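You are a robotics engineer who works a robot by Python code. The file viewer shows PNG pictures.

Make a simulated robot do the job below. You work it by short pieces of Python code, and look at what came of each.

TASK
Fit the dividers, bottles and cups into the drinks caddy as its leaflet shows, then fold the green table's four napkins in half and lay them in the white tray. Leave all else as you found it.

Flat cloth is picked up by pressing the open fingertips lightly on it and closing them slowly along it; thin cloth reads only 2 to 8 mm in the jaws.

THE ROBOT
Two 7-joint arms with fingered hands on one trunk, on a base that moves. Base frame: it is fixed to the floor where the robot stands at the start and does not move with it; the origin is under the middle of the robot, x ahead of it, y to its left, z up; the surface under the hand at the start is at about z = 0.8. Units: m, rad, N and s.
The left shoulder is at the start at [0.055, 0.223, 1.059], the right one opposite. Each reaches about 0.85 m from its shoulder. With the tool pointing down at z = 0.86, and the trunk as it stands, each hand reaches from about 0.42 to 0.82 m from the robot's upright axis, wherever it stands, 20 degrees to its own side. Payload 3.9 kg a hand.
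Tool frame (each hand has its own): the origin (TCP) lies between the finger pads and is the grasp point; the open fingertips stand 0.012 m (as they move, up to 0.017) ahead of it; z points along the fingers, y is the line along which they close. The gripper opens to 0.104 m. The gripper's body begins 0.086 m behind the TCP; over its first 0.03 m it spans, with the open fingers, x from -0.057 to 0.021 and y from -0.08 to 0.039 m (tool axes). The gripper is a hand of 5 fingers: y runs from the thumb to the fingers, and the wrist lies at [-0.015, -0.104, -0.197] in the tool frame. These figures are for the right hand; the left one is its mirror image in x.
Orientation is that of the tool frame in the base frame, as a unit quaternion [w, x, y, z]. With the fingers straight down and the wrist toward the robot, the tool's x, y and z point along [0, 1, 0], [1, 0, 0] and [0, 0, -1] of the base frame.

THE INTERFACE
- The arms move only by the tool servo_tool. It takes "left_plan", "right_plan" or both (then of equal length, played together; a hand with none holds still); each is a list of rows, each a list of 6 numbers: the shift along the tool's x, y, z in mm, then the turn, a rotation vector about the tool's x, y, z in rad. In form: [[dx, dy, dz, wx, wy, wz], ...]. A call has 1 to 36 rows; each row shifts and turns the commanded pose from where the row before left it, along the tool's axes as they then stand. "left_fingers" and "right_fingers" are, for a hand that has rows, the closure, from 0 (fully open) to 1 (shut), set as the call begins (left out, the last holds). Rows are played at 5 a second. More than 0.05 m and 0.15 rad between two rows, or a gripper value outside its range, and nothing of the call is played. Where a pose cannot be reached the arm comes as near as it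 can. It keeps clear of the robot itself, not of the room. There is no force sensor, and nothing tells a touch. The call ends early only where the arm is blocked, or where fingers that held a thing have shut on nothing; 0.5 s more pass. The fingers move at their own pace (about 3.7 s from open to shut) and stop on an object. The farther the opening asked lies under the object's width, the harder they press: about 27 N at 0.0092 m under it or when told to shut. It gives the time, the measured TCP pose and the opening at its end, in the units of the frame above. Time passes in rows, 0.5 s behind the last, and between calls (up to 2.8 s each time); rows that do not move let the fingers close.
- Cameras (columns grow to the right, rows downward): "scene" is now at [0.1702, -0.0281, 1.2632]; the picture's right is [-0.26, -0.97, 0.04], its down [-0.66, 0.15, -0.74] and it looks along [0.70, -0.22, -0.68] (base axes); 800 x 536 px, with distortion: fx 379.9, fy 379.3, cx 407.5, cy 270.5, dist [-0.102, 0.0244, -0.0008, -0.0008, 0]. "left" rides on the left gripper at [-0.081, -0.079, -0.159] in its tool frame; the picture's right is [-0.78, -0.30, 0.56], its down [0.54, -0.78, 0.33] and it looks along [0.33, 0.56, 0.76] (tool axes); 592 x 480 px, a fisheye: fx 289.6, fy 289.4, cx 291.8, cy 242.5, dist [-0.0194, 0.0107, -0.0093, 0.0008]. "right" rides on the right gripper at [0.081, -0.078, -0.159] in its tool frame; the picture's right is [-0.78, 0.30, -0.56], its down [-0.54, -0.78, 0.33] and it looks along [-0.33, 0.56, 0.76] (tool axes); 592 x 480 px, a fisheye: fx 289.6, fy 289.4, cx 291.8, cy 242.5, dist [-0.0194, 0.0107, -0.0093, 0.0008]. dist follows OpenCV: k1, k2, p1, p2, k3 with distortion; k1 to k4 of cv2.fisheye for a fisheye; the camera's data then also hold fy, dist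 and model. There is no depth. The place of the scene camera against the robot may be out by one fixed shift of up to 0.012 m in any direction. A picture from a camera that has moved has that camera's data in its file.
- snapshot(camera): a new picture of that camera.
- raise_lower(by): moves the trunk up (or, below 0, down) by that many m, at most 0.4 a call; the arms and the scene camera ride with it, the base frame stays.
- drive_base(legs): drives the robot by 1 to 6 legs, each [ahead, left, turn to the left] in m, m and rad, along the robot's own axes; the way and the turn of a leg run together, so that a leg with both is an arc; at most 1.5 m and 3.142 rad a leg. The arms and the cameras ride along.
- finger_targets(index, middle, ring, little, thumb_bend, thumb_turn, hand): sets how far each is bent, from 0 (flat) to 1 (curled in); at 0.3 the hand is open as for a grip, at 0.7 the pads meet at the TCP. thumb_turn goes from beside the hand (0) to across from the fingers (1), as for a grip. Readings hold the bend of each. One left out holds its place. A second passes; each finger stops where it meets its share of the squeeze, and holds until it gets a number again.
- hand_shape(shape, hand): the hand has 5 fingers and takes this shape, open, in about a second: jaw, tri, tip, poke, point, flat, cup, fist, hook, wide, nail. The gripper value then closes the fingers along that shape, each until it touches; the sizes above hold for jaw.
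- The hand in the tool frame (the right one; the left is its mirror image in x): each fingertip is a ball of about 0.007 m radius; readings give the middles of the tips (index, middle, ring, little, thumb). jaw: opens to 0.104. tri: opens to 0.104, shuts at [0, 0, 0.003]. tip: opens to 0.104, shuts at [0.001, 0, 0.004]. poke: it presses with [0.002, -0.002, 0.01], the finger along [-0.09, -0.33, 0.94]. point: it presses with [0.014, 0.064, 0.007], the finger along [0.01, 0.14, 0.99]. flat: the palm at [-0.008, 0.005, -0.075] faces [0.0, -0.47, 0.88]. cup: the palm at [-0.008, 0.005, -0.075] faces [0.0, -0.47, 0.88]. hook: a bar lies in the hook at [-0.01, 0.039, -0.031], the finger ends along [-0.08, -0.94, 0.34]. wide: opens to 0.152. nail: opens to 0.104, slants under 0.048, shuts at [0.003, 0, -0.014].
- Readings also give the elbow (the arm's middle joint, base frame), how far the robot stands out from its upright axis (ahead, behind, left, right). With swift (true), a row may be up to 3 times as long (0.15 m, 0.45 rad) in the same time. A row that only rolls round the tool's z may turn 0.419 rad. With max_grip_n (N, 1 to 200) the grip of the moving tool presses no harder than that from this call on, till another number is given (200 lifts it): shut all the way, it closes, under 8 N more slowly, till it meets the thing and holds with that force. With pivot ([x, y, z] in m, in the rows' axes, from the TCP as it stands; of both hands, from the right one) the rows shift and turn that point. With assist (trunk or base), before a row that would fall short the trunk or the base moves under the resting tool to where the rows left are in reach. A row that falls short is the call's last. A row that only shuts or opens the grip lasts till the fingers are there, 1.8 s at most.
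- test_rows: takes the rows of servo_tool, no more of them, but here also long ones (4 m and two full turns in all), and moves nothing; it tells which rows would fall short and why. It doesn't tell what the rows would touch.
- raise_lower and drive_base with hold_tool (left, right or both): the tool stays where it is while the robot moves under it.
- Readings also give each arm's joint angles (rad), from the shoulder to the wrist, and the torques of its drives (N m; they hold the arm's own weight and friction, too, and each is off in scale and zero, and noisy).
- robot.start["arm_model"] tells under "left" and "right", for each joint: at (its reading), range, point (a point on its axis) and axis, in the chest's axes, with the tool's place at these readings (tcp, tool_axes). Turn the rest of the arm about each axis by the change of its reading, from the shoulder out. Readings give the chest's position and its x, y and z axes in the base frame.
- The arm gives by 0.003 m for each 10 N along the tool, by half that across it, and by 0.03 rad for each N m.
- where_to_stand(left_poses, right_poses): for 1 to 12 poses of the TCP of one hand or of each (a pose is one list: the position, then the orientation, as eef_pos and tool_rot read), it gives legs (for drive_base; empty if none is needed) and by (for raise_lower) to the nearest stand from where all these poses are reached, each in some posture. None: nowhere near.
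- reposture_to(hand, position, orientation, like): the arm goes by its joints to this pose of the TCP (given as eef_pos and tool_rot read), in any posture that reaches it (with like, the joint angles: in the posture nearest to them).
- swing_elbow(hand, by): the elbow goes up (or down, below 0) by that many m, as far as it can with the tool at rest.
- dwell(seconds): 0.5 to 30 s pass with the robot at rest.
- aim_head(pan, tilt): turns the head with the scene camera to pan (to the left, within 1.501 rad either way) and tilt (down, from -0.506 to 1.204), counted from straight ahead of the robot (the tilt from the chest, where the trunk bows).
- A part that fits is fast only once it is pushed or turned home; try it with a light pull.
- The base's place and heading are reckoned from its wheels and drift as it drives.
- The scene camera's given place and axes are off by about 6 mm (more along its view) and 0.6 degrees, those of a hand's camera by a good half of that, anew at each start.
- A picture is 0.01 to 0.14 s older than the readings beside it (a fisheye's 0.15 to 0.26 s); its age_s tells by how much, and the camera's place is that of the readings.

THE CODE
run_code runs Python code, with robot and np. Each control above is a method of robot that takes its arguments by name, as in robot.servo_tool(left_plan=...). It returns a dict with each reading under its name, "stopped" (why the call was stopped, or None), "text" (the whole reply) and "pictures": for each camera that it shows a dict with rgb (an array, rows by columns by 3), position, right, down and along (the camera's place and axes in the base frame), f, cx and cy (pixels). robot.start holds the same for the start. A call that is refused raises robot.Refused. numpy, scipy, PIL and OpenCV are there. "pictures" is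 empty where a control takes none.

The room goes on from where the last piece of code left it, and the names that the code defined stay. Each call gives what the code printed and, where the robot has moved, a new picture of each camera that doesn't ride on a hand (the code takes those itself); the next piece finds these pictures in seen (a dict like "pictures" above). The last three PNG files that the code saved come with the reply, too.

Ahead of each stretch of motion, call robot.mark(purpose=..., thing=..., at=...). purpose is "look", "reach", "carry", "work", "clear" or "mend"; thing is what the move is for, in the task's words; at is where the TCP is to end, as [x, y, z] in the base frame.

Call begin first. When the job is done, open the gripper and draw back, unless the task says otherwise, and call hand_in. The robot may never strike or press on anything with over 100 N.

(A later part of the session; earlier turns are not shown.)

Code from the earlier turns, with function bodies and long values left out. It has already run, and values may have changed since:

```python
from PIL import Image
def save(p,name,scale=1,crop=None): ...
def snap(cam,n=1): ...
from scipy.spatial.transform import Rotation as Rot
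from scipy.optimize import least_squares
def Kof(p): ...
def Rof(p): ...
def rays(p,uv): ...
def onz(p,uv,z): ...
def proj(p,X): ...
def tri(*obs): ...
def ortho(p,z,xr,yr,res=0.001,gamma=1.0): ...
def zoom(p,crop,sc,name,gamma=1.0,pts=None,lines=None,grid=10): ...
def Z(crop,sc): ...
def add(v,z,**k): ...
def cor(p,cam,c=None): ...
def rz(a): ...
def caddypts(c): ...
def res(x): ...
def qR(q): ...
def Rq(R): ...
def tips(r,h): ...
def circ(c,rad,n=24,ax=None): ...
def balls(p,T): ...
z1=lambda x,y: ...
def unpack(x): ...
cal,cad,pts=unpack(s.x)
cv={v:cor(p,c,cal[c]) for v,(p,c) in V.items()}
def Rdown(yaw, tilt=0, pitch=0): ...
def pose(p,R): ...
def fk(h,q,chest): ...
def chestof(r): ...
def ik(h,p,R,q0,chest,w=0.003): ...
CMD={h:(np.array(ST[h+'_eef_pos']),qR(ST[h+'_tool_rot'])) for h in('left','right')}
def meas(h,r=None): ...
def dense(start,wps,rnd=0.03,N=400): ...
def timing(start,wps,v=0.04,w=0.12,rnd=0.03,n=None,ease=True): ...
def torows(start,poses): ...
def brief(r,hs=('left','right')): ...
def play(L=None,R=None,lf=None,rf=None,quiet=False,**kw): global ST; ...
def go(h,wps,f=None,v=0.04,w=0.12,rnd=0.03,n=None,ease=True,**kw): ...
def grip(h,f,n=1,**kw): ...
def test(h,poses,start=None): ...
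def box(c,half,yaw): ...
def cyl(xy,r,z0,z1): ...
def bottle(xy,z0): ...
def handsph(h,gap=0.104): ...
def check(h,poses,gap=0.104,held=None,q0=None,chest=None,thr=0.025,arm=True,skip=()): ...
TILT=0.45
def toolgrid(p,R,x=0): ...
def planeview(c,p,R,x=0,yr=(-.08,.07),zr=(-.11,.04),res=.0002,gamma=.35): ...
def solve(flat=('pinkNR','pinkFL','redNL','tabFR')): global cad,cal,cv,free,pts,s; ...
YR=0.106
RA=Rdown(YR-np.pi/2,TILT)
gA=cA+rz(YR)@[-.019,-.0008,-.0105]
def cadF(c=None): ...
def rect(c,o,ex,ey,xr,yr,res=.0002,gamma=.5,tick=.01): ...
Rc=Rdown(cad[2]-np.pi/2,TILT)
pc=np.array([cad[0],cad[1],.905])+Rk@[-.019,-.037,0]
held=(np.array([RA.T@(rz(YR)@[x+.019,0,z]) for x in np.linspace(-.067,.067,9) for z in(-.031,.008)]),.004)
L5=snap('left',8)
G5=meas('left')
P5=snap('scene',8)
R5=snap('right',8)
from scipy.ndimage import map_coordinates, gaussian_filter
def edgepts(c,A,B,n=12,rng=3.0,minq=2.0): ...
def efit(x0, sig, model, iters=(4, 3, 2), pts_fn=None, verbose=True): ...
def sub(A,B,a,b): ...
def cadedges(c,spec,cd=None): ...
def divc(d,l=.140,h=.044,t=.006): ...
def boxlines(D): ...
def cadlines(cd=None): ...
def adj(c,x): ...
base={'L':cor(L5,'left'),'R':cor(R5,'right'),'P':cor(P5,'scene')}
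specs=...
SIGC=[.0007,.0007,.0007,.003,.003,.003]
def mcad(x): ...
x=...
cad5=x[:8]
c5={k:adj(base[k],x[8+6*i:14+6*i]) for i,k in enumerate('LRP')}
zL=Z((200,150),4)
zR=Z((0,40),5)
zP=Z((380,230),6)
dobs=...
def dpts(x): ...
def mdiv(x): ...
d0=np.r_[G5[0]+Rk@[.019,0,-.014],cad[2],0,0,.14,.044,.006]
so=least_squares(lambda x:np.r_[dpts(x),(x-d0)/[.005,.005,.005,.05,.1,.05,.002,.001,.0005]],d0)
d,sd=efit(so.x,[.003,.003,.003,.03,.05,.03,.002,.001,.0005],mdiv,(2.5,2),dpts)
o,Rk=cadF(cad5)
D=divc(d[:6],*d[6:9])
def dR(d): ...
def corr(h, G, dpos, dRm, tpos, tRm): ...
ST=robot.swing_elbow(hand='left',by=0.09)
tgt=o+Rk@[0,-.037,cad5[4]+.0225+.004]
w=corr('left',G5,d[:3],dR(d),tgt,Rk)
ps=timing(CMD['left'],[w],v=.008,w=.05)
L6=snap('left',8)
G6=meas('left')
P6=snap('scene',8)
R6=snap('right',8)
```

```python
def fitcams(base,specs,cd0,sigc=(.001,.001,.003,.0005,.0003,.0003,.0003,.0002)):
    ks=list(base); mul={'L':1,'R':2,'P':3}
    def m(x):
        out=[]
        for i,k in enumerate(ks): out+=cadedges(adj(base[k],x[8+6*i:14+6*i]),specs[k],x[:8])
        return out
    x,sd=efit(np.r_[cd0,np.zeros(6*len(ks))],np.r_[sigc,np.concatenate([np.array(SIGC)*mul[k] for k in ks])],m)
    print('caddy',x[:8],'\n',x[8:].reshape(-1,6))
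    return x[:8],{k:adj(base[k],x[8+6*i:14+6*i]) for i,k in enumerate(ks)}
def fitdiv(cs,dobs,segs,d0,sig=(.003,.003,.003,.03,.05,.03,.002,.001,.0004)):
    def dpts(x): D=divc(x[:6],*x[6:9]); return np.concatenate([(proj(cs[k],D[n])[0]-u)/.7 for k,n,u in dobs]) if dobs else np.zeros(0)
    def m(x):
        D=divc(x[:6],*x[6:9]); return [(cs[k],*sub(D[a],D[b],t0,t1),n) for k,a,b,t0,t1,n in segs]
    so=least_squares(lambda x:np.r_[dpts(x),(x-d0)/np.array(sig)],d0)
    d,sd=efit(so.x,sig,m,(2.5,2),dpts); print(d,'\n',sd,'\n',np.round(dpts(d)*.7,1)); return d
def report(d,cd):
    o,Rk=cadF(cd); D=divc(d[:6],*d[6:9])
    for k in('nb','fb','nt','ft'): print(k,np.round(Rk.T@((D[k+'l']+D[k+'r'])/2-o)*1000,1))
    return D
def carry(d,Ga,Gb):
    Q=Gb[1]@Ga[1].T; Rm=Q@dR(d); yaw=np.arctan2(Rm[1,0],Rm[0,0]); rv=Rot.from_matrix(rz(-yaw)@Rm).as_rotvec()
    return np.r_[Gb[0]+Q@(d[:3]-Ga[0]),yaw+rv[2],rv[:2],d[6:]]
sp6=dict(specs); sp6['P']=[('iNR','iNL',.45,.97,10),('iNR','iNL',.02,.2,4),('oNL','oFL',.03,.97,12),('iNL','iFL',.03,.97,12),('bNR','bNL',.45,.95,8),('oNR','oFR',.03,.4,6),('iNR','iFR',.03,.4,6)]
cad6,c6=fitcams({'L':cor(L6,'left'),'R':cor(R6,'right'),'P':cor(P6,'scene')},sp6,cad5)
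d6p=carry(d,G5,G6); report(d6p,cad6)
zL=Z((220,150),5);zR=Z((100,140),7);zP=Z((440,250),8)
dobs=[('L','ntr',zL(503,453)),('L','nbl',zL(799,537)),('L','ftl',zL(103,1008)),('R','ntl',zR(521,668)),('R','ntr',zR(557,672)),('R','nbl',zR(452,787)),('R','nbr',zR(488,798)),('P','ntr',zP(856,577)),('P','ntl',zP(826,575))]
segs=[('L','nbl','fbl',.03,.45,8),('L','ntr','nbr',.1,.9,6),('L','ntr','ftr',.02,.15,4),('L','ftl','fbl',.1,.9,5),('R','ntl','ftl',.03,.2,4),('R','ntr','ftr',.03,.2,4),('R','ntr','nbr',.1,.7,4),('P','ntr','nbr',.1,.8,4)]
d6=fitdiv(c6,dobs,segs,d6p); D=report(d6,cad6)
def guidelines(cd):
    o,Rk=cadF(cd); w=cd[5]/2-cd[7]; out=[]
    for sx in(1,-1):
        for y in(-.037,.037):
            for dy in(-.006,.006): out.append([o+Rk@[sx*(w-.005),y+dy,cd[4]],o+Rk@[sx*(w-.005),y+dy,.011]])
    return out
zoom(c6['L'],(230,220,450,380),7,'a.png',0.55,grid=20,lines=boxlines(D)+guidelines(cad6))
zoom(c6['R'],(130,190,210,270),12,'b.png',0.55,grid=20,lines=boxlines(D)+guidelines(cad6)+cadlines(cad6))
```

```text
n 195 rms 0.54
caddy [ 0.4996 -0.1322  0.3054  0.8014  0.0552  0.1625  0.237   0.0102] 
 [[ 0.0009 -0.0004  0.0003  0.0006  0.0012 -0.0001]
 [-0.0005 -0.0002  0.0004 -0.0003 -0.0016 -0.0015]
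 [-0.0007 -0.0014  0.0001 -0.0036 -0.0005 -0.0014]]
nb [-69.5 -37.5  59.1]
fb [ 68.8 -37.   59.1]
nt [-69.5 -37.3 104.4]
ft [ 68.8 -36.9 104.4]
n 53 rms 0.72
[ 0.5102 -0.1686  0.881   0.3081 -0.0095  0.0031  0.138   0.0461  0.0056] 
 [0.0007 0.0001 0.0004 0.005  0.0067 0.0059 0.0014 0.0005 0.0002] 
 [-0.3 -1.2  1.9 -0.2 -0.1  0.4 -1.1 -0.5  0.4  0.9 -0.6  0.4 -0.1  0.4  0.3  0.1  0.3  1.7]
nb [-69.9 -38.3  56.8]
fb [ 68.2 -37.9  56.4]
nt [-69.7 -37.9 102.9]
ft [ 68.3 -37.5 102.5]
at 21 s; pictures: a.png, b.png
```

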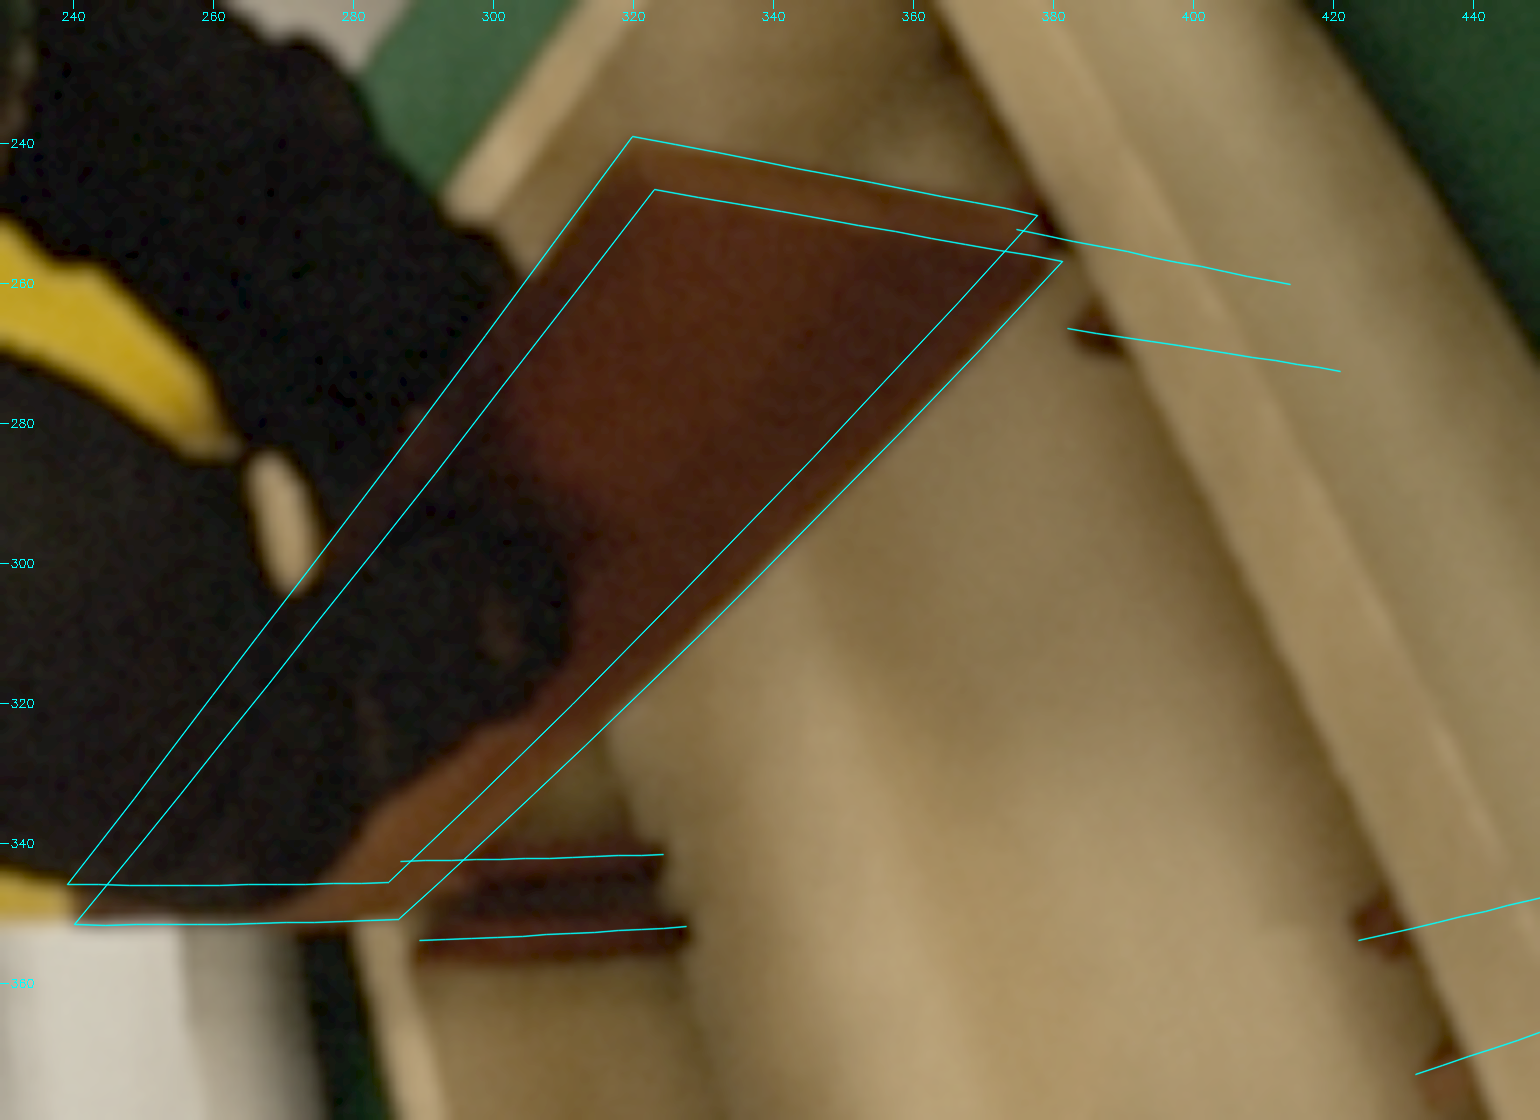

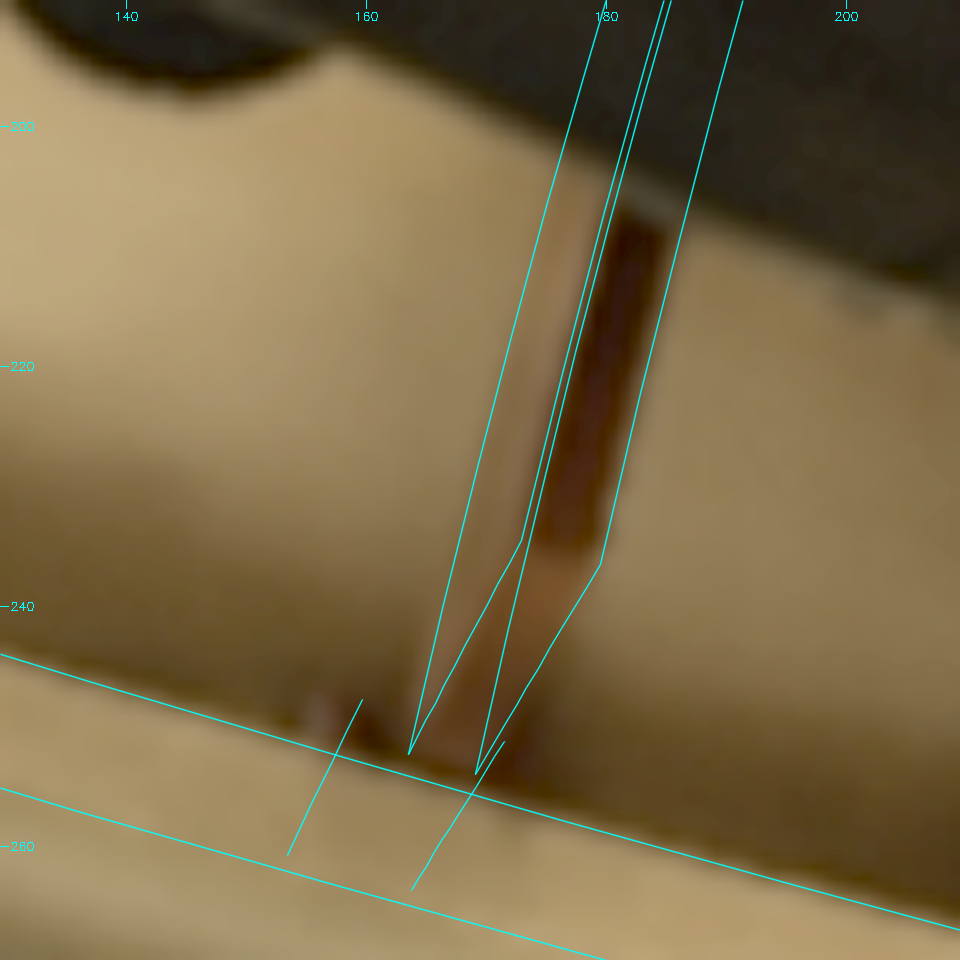

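```python
o,Rk=cadF(cad6)
robot.mark(purpose='work',thing='first short divider',at=[float(x) for x in CMD['left'][0]-[0,0,.046]])
p,R=CMD['left']; p1=p+Rk@[.0007,.0012,0]
play(L=[(p1-[0,0,z],R) for z in(.0005,.003,.007,.011,.015,.018)])
L7=snap('left',4); R7=snap('right',4)
zoom(cor(L7,'left'),(220,150,480,420),5,'a.png',0.55,grid=20)
zoom(cor(R7,'right'),(100,140,260,300),7,'b.png',0.55,grid=20)
```

```text
left pos [ 0.4927 -0.1719  0.8765] err mm [-1.5  1.1  1.9] rot err [-0.  0. -0.] gap 0.0026 elbow [0.381, 0.232, 1.096] 
   q [1.85, 0.087, -1.726, 1.705, 0.925, -0.857, 0.487] tq [16.52, 0.5, 5.64, -0.19, -0.83, 0.36, -0.08]
at 22 s; pictures: scene, a.png, b.png
```

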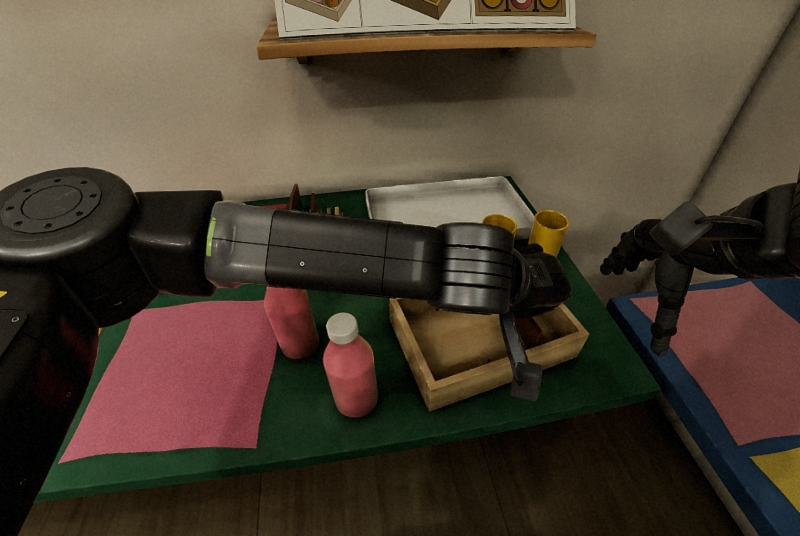

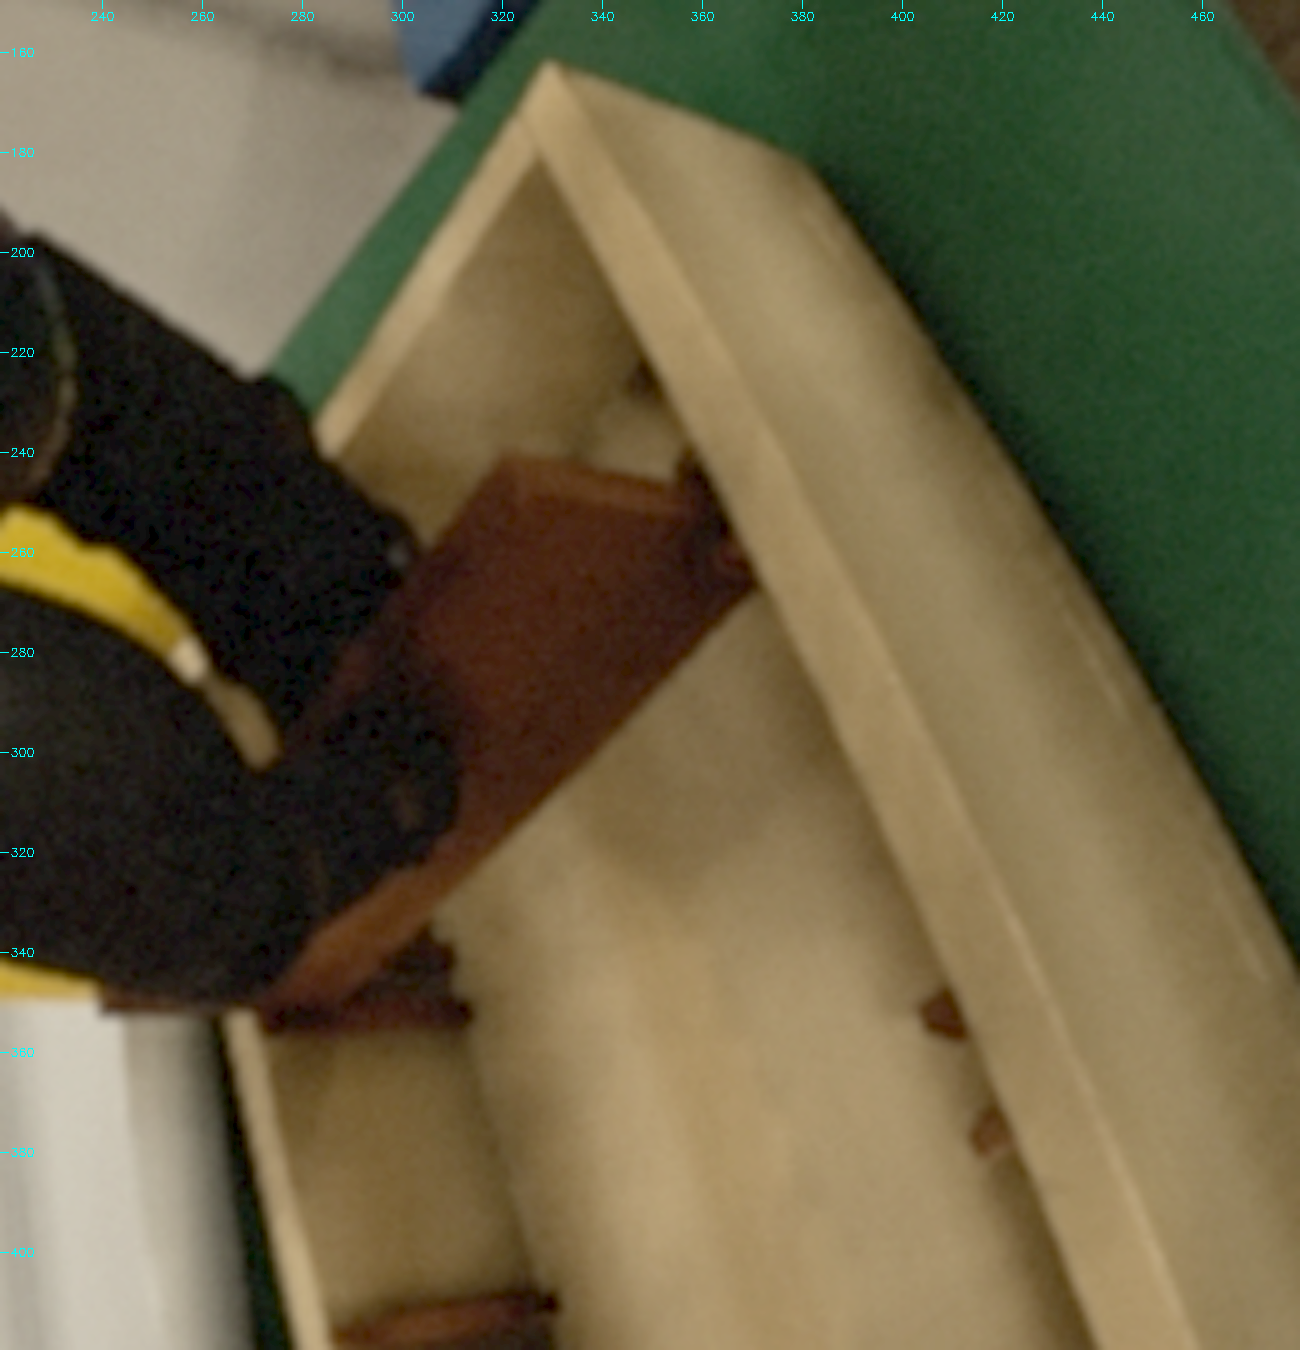

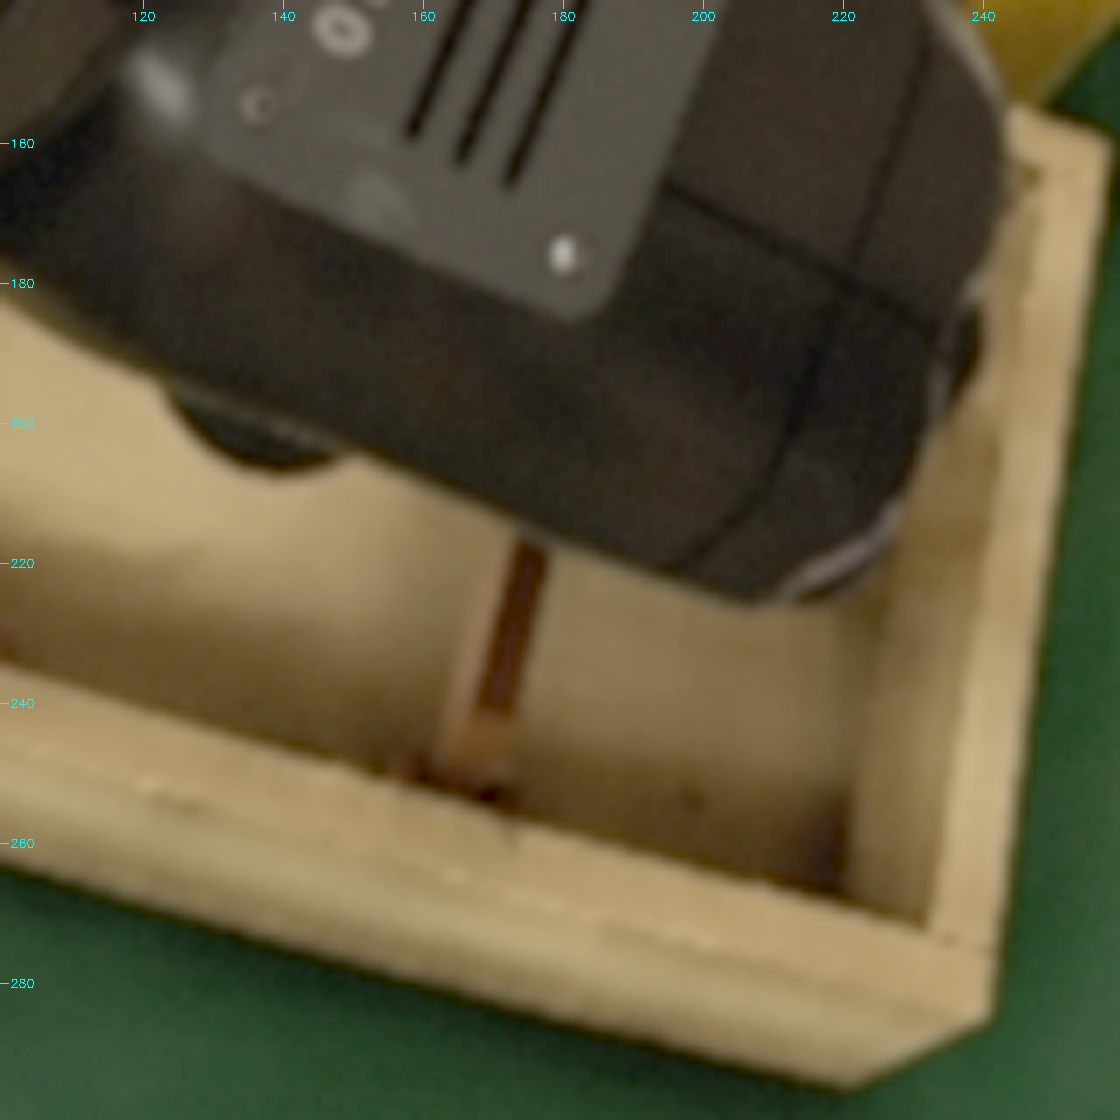

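```python
play(L=[(p1-[0,0,z],R) for z in(.023,.030,.037,.042,.046,.048,.049)])
print(ST['left_fingertips'])
L8=snap('left',4); R8=snap('right',4)
zoom(cor(L8,'left'),(220,150,480,420),5,'a.png',0.55,grid=20)
zoom(cor(R8,'right'),(100,140,260,300),7,'b.png',0.55,grid=20)
```

```text
left pos [ 0.4923 -0.1723  0.8476] err mm [-1.9  0.7  4. ] rot err [-0.002 -0.002 -0.001] gap 0.0026 elbow [0.382, 0.23, 1.075] 
   q [1.787, 0.082, -1.752, 1.698, 0.84, -0.845, 0.517] tq [15.18, 0.4, 4.4, 0.34, -0.49, 0.17, -0.07]
[[-0.0078, 0.007, 0.0045], [0.0102, 0.0061, 0.0026], [0.0253, -0.0038, -0.0665], [0.0374, -0.0062, -0.07], [0.0012, -0.0083, 0.0017]]
at 24 s; pictures: scene, a.png, b.png
```

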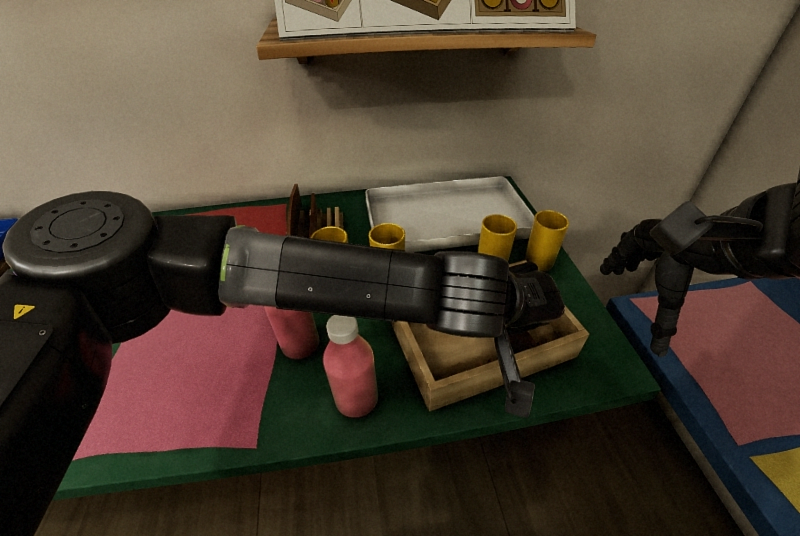

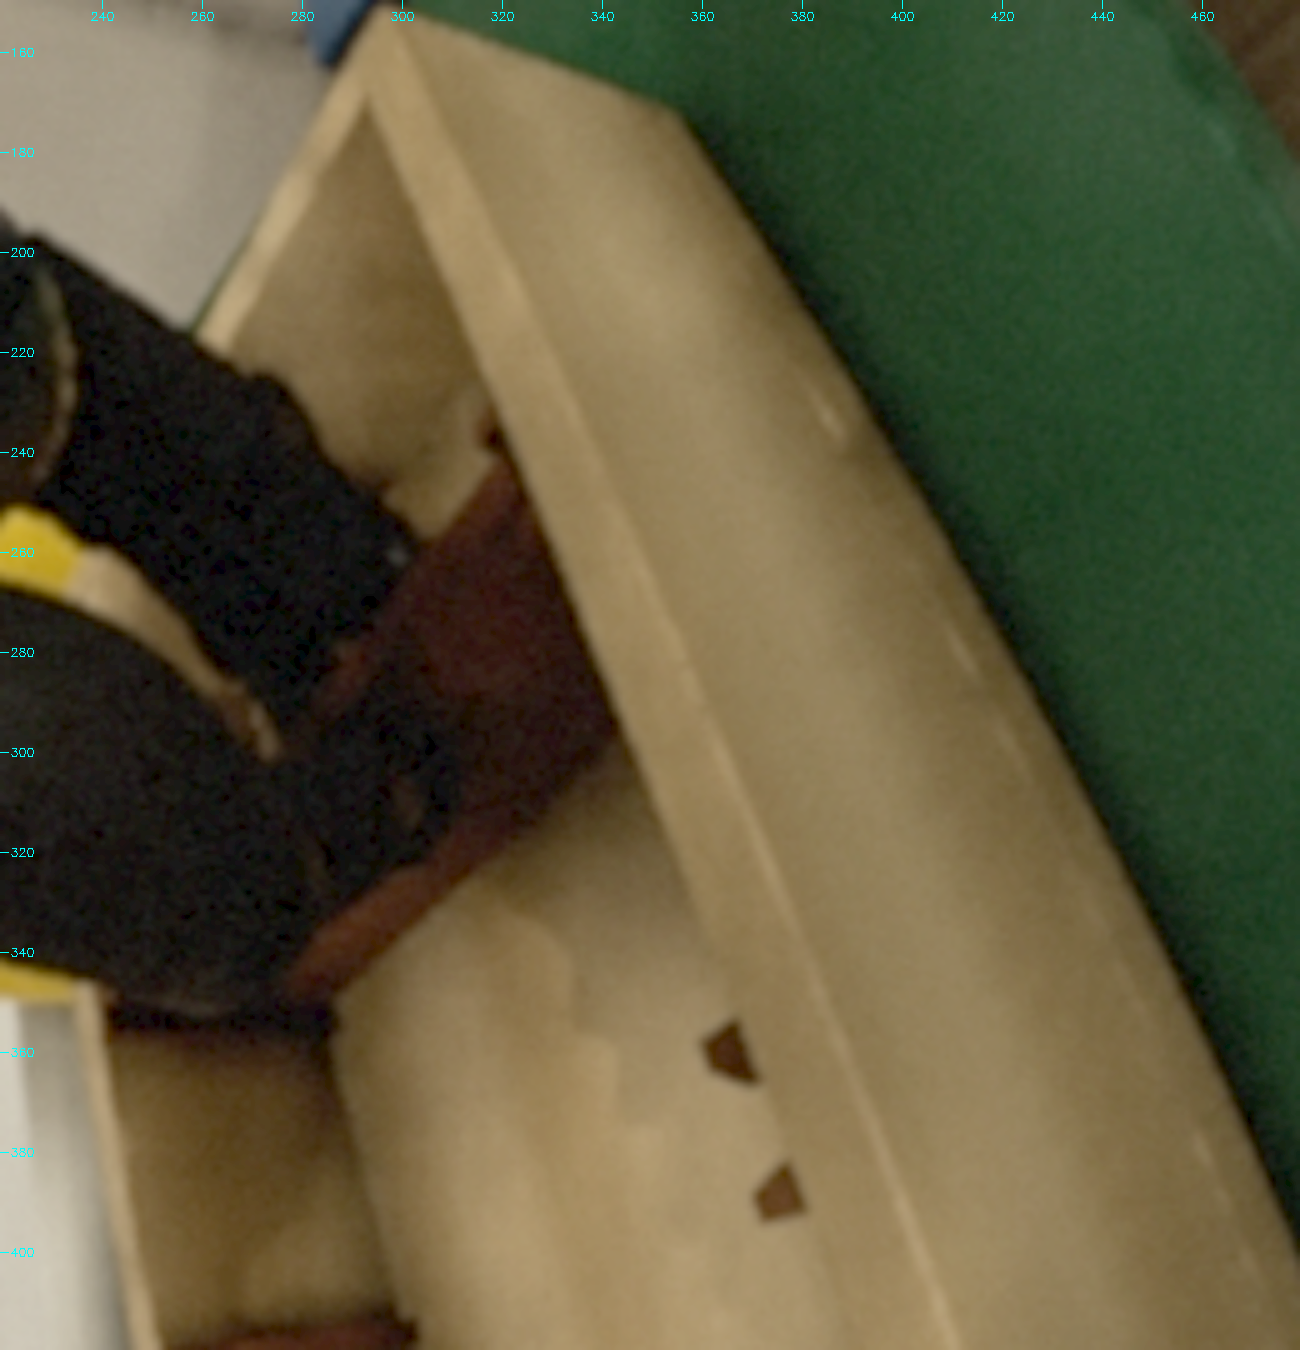

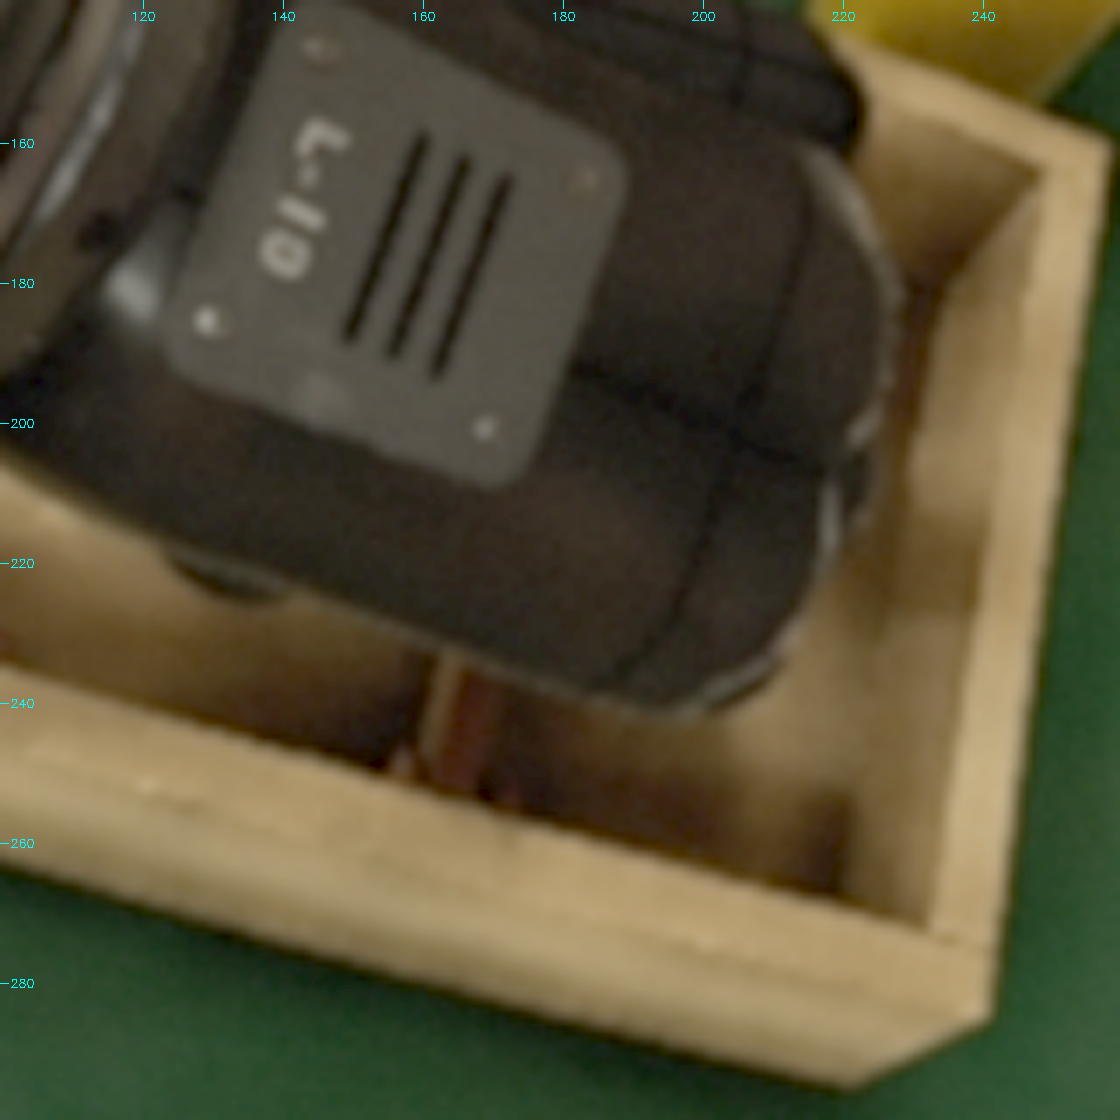

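```python
play(L=[(p1-[0,0,z],R) for z in(.051,.053)])
L8b=snap('left',3)
play(L=[(p1-[0,0,z],R) for z in(.048,.045,.043)])
L9=snap('left',4); R9=snap('right',4)
ims=[]
for q in (L8,L8b,L9):
    zoom(cor(q,'left'),(270,200,370,320),5,'t.png',0.55,grid=20); ims.append(np.array(Image.open('t.png')))
Image.fromarray(np.hstack(ims)).save('a.png')
ims=[]
for q in (R8,R9):
    zoom(cor(q,'right'),(140,220,260,305),6,'t.png',0.55,grid=20); ims.append(np.array(Image.open('t.png')))
Image.fromarray(np.hstack(ims)).save('b.png')
import os; os.remove('t.png')
```

```text
left pos [ 0.4923 -0.1728  0.8471] err mm [-1.9  0.2  7.5] rot err [-0.004 -0.004 -0.001] gap 0.0027 elbow [0.383, 0.23, 1.073] 
   q [1.782, 0.082, -1.752, 1.696, 0.831, -0.843, 0.518] tq [12.33, -0.42, 1.63, 0.49, 0.2, -0.1, 0.0]
left pos [ 0.4918 -0.173   0.8517] err mm [-2.4 -0.   2.1] rot err [-0.  0. -0.] gap 0.0034 elbow [0.382, 0.229, 1.081] 
   q [1.81, 0.08, -1.759, 1.7, 0.859, -0.838, 0.522] tq [17.43, 0.41, 5.54, -0.52, -0.67, 0.25, -0.15]
at 26 s; pictures: scene, a.png, b.png
```

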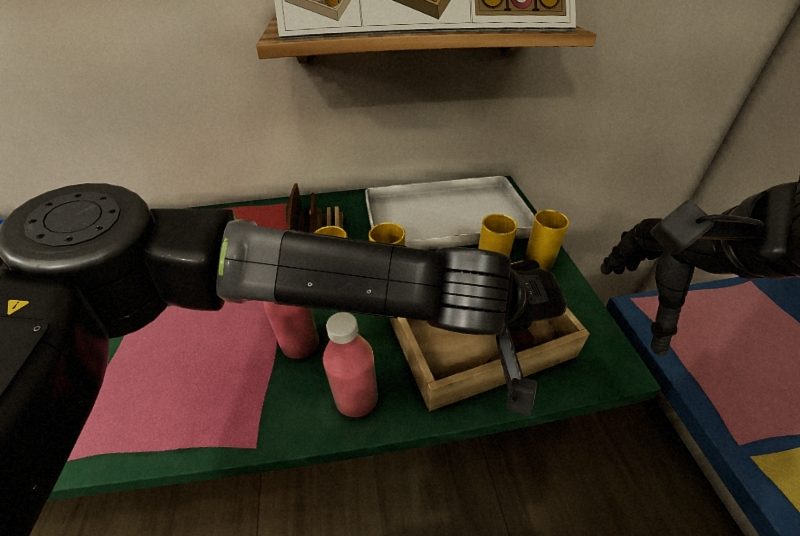

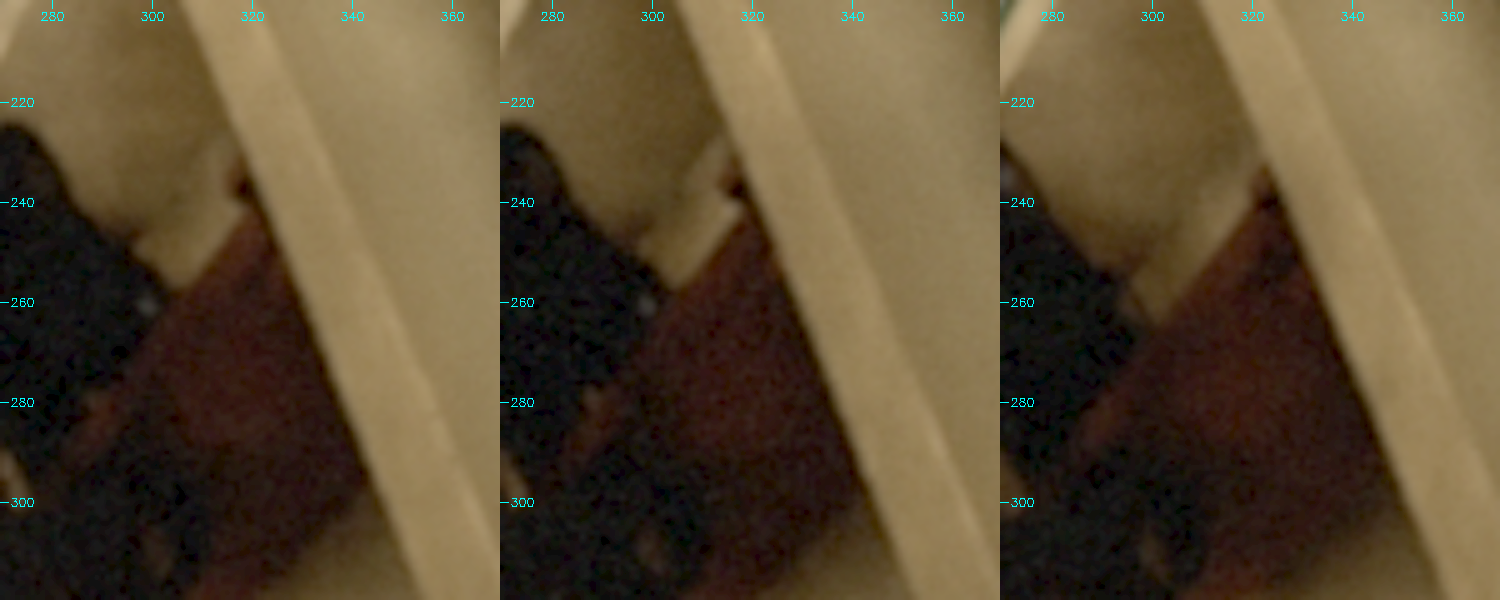

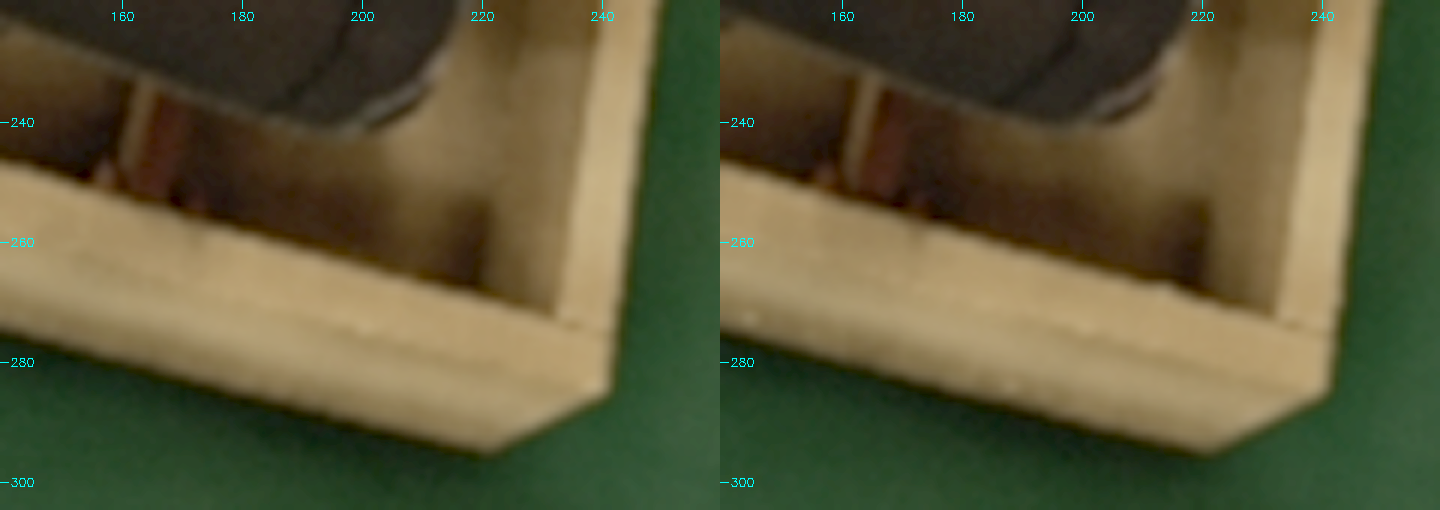

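```python
play(L=[(p1-[0,0,z],R) for z in(.047,.050)],quiet=True)
robot.mark(purpose='clear',thing='first short divider',at=[float(x) for x in p1+[0,0,.01]])
grip('left',0.84)
cLg=np.array([.765,.186,.855]); Rr=rz(YR)
ims=[rect(c,cLg+Rr@[0,-.003,0],Rr[:,0],np.array([0,0,-1.]),(-.125,.125),(-.03,.055)) for c in(cv['P2'],cv['L0'],cv['P0'],cor(P5,'scene'))]
Image.fromarray(np.vstack(ims)).save('a.png')
```

```text
left pos [ 0.4929 -0.1722  0.8447] err mm [-1.3  0.8  2.1] rot err [-0.  0. -0.] gap 0.0168 elbow [0.383, 0.23, 1.076] 
   q [1.794, 0.08, -1.766, 1.696, 0.84, -0.834, 0.527] tq [17.02, -0.14, 5.52, -0.13, -0.78, 0.34, -0.08]
at 28 s; pictures: scene, a.png
```

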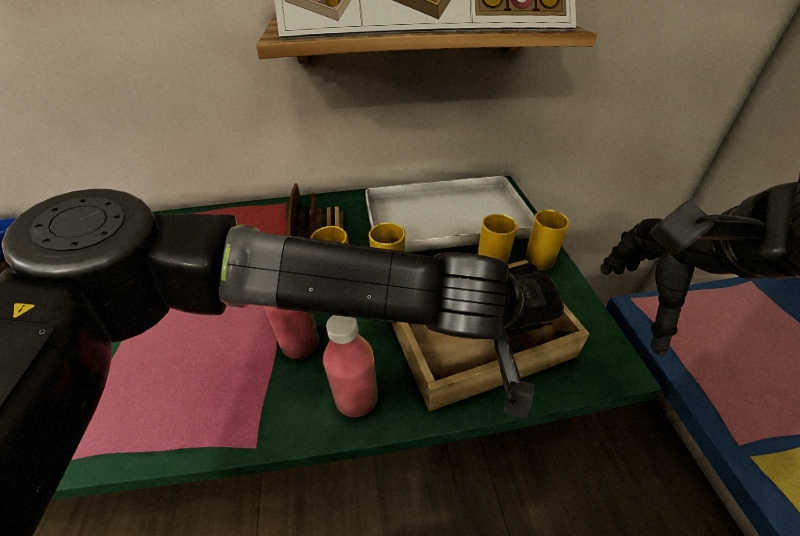

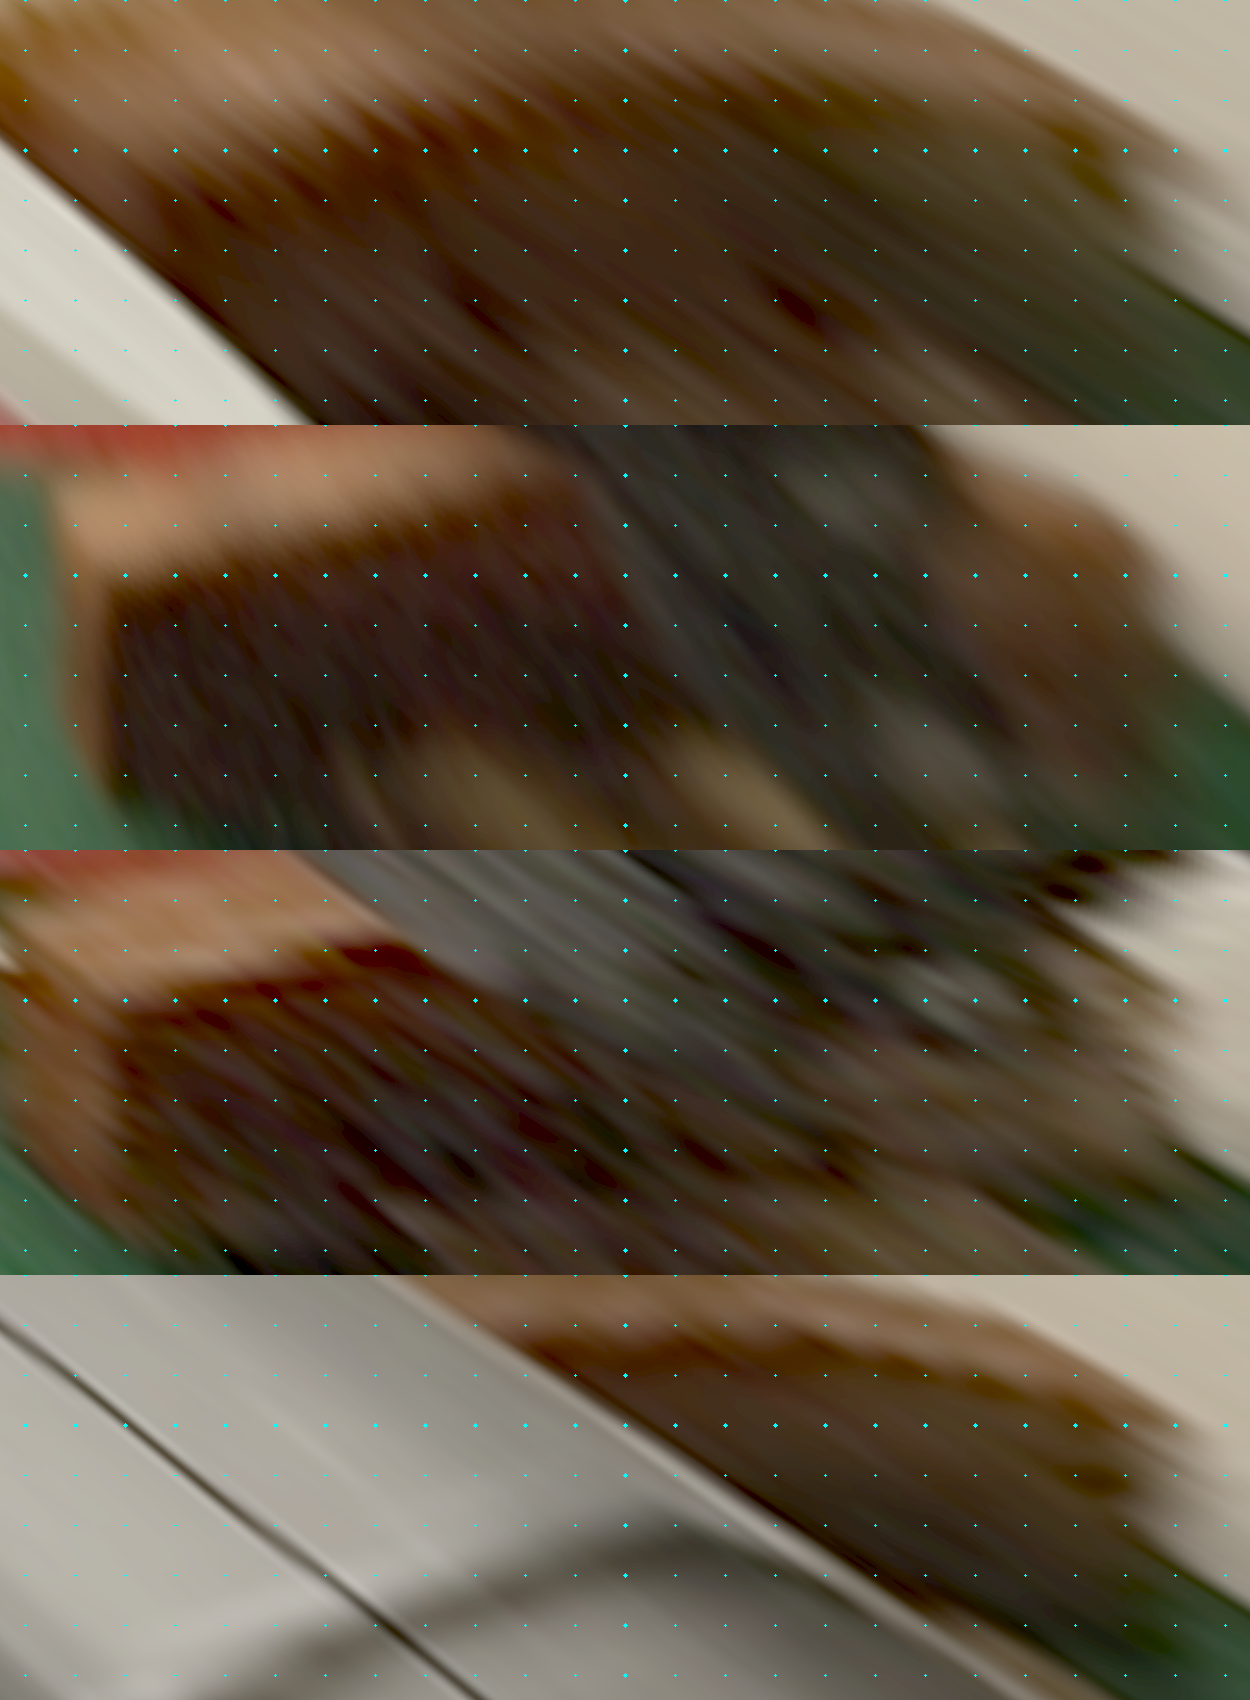

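```python
cB=np.array([.770,.1492,.855])
RB=Rot.from_rotvec(Rr[:,0]*.08).as_matrix()@Rdown(YR-.04-np.pi/2,TILT)
gB=cB+Rr@[-.024,-.0015,-.0095]
robot.mark(purpose='reach',thing='second short divider',at=[float(x) for x in gB])
p,R=CMD['left']
ps=timing(CMD['left'],[(p+[0,0,.05],R),([.56,-.08,.935],R),([.68,.125,.935],RB),(gB+[0,0,.06],RB),(gB+[0,0,.022],RB)],rnd=.025)
check('left',ps,.016)
play(L=ps,lf=0.865)
L10=snap('left',8); P10=snap('scene',8); R10=snap('right',4)
p,R=meas('left'); print(ST['left_fingertips'])
cL=cor(L10,'left'); cP=cor(P10,'scene')
arch=[cLg+Rr@[x,-.003,.017*(1-(x/.106)**2)] for x in np.linspace(-.106,.106,13)]
zoom(cL,(200,200,500,440),5,'a.png',0.45,grid=20,lines=[arch,[cB+Rr@[-.07,0,0],cB+Rr@[.07,0,0]]])
zoom(cP,(265,140,365,270),9,'b.png',0.45,lines=[arch])
zoom(cP,(380,250,600,420),6,'c.png',0.55)
```

```text
left 15 rows; close: {('caddy', 'fing'): (-0.0124, 0), ('caddy', 'thumb'): (-0.0122, 0)} ik err 0.0001 q [ 1.7   0.3  -1.45  0.59  1.92 -1.06 -1.49] elbow [0.3739 0.2986 1.0509]
left pos [0.7457 0.1458 0.8691] err mm [-0.6  0.6  1.6] rot err [-0.002  0.002 -0.003] gap 0.0144 elbow [0.372, 0.304, 1.052] 
   q [1.695, 0.309, -1.445, 0.621, 1.911, -1.063, -1.478] tq [21.43, -0.33, 3.33, 1.33, 0.27, 0.53, -0.17]
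[[-0.0088, 0.0138, 0.0045], [0.0093, 0.0134, 0.0043], [0.025, -0.0064, -0.0546], [0.0364, -0.0079, -0.062], [0.0004, -0.0149, 0.0029]]
at 32 s; pictures: scene, a.png, b.png, c.png
```

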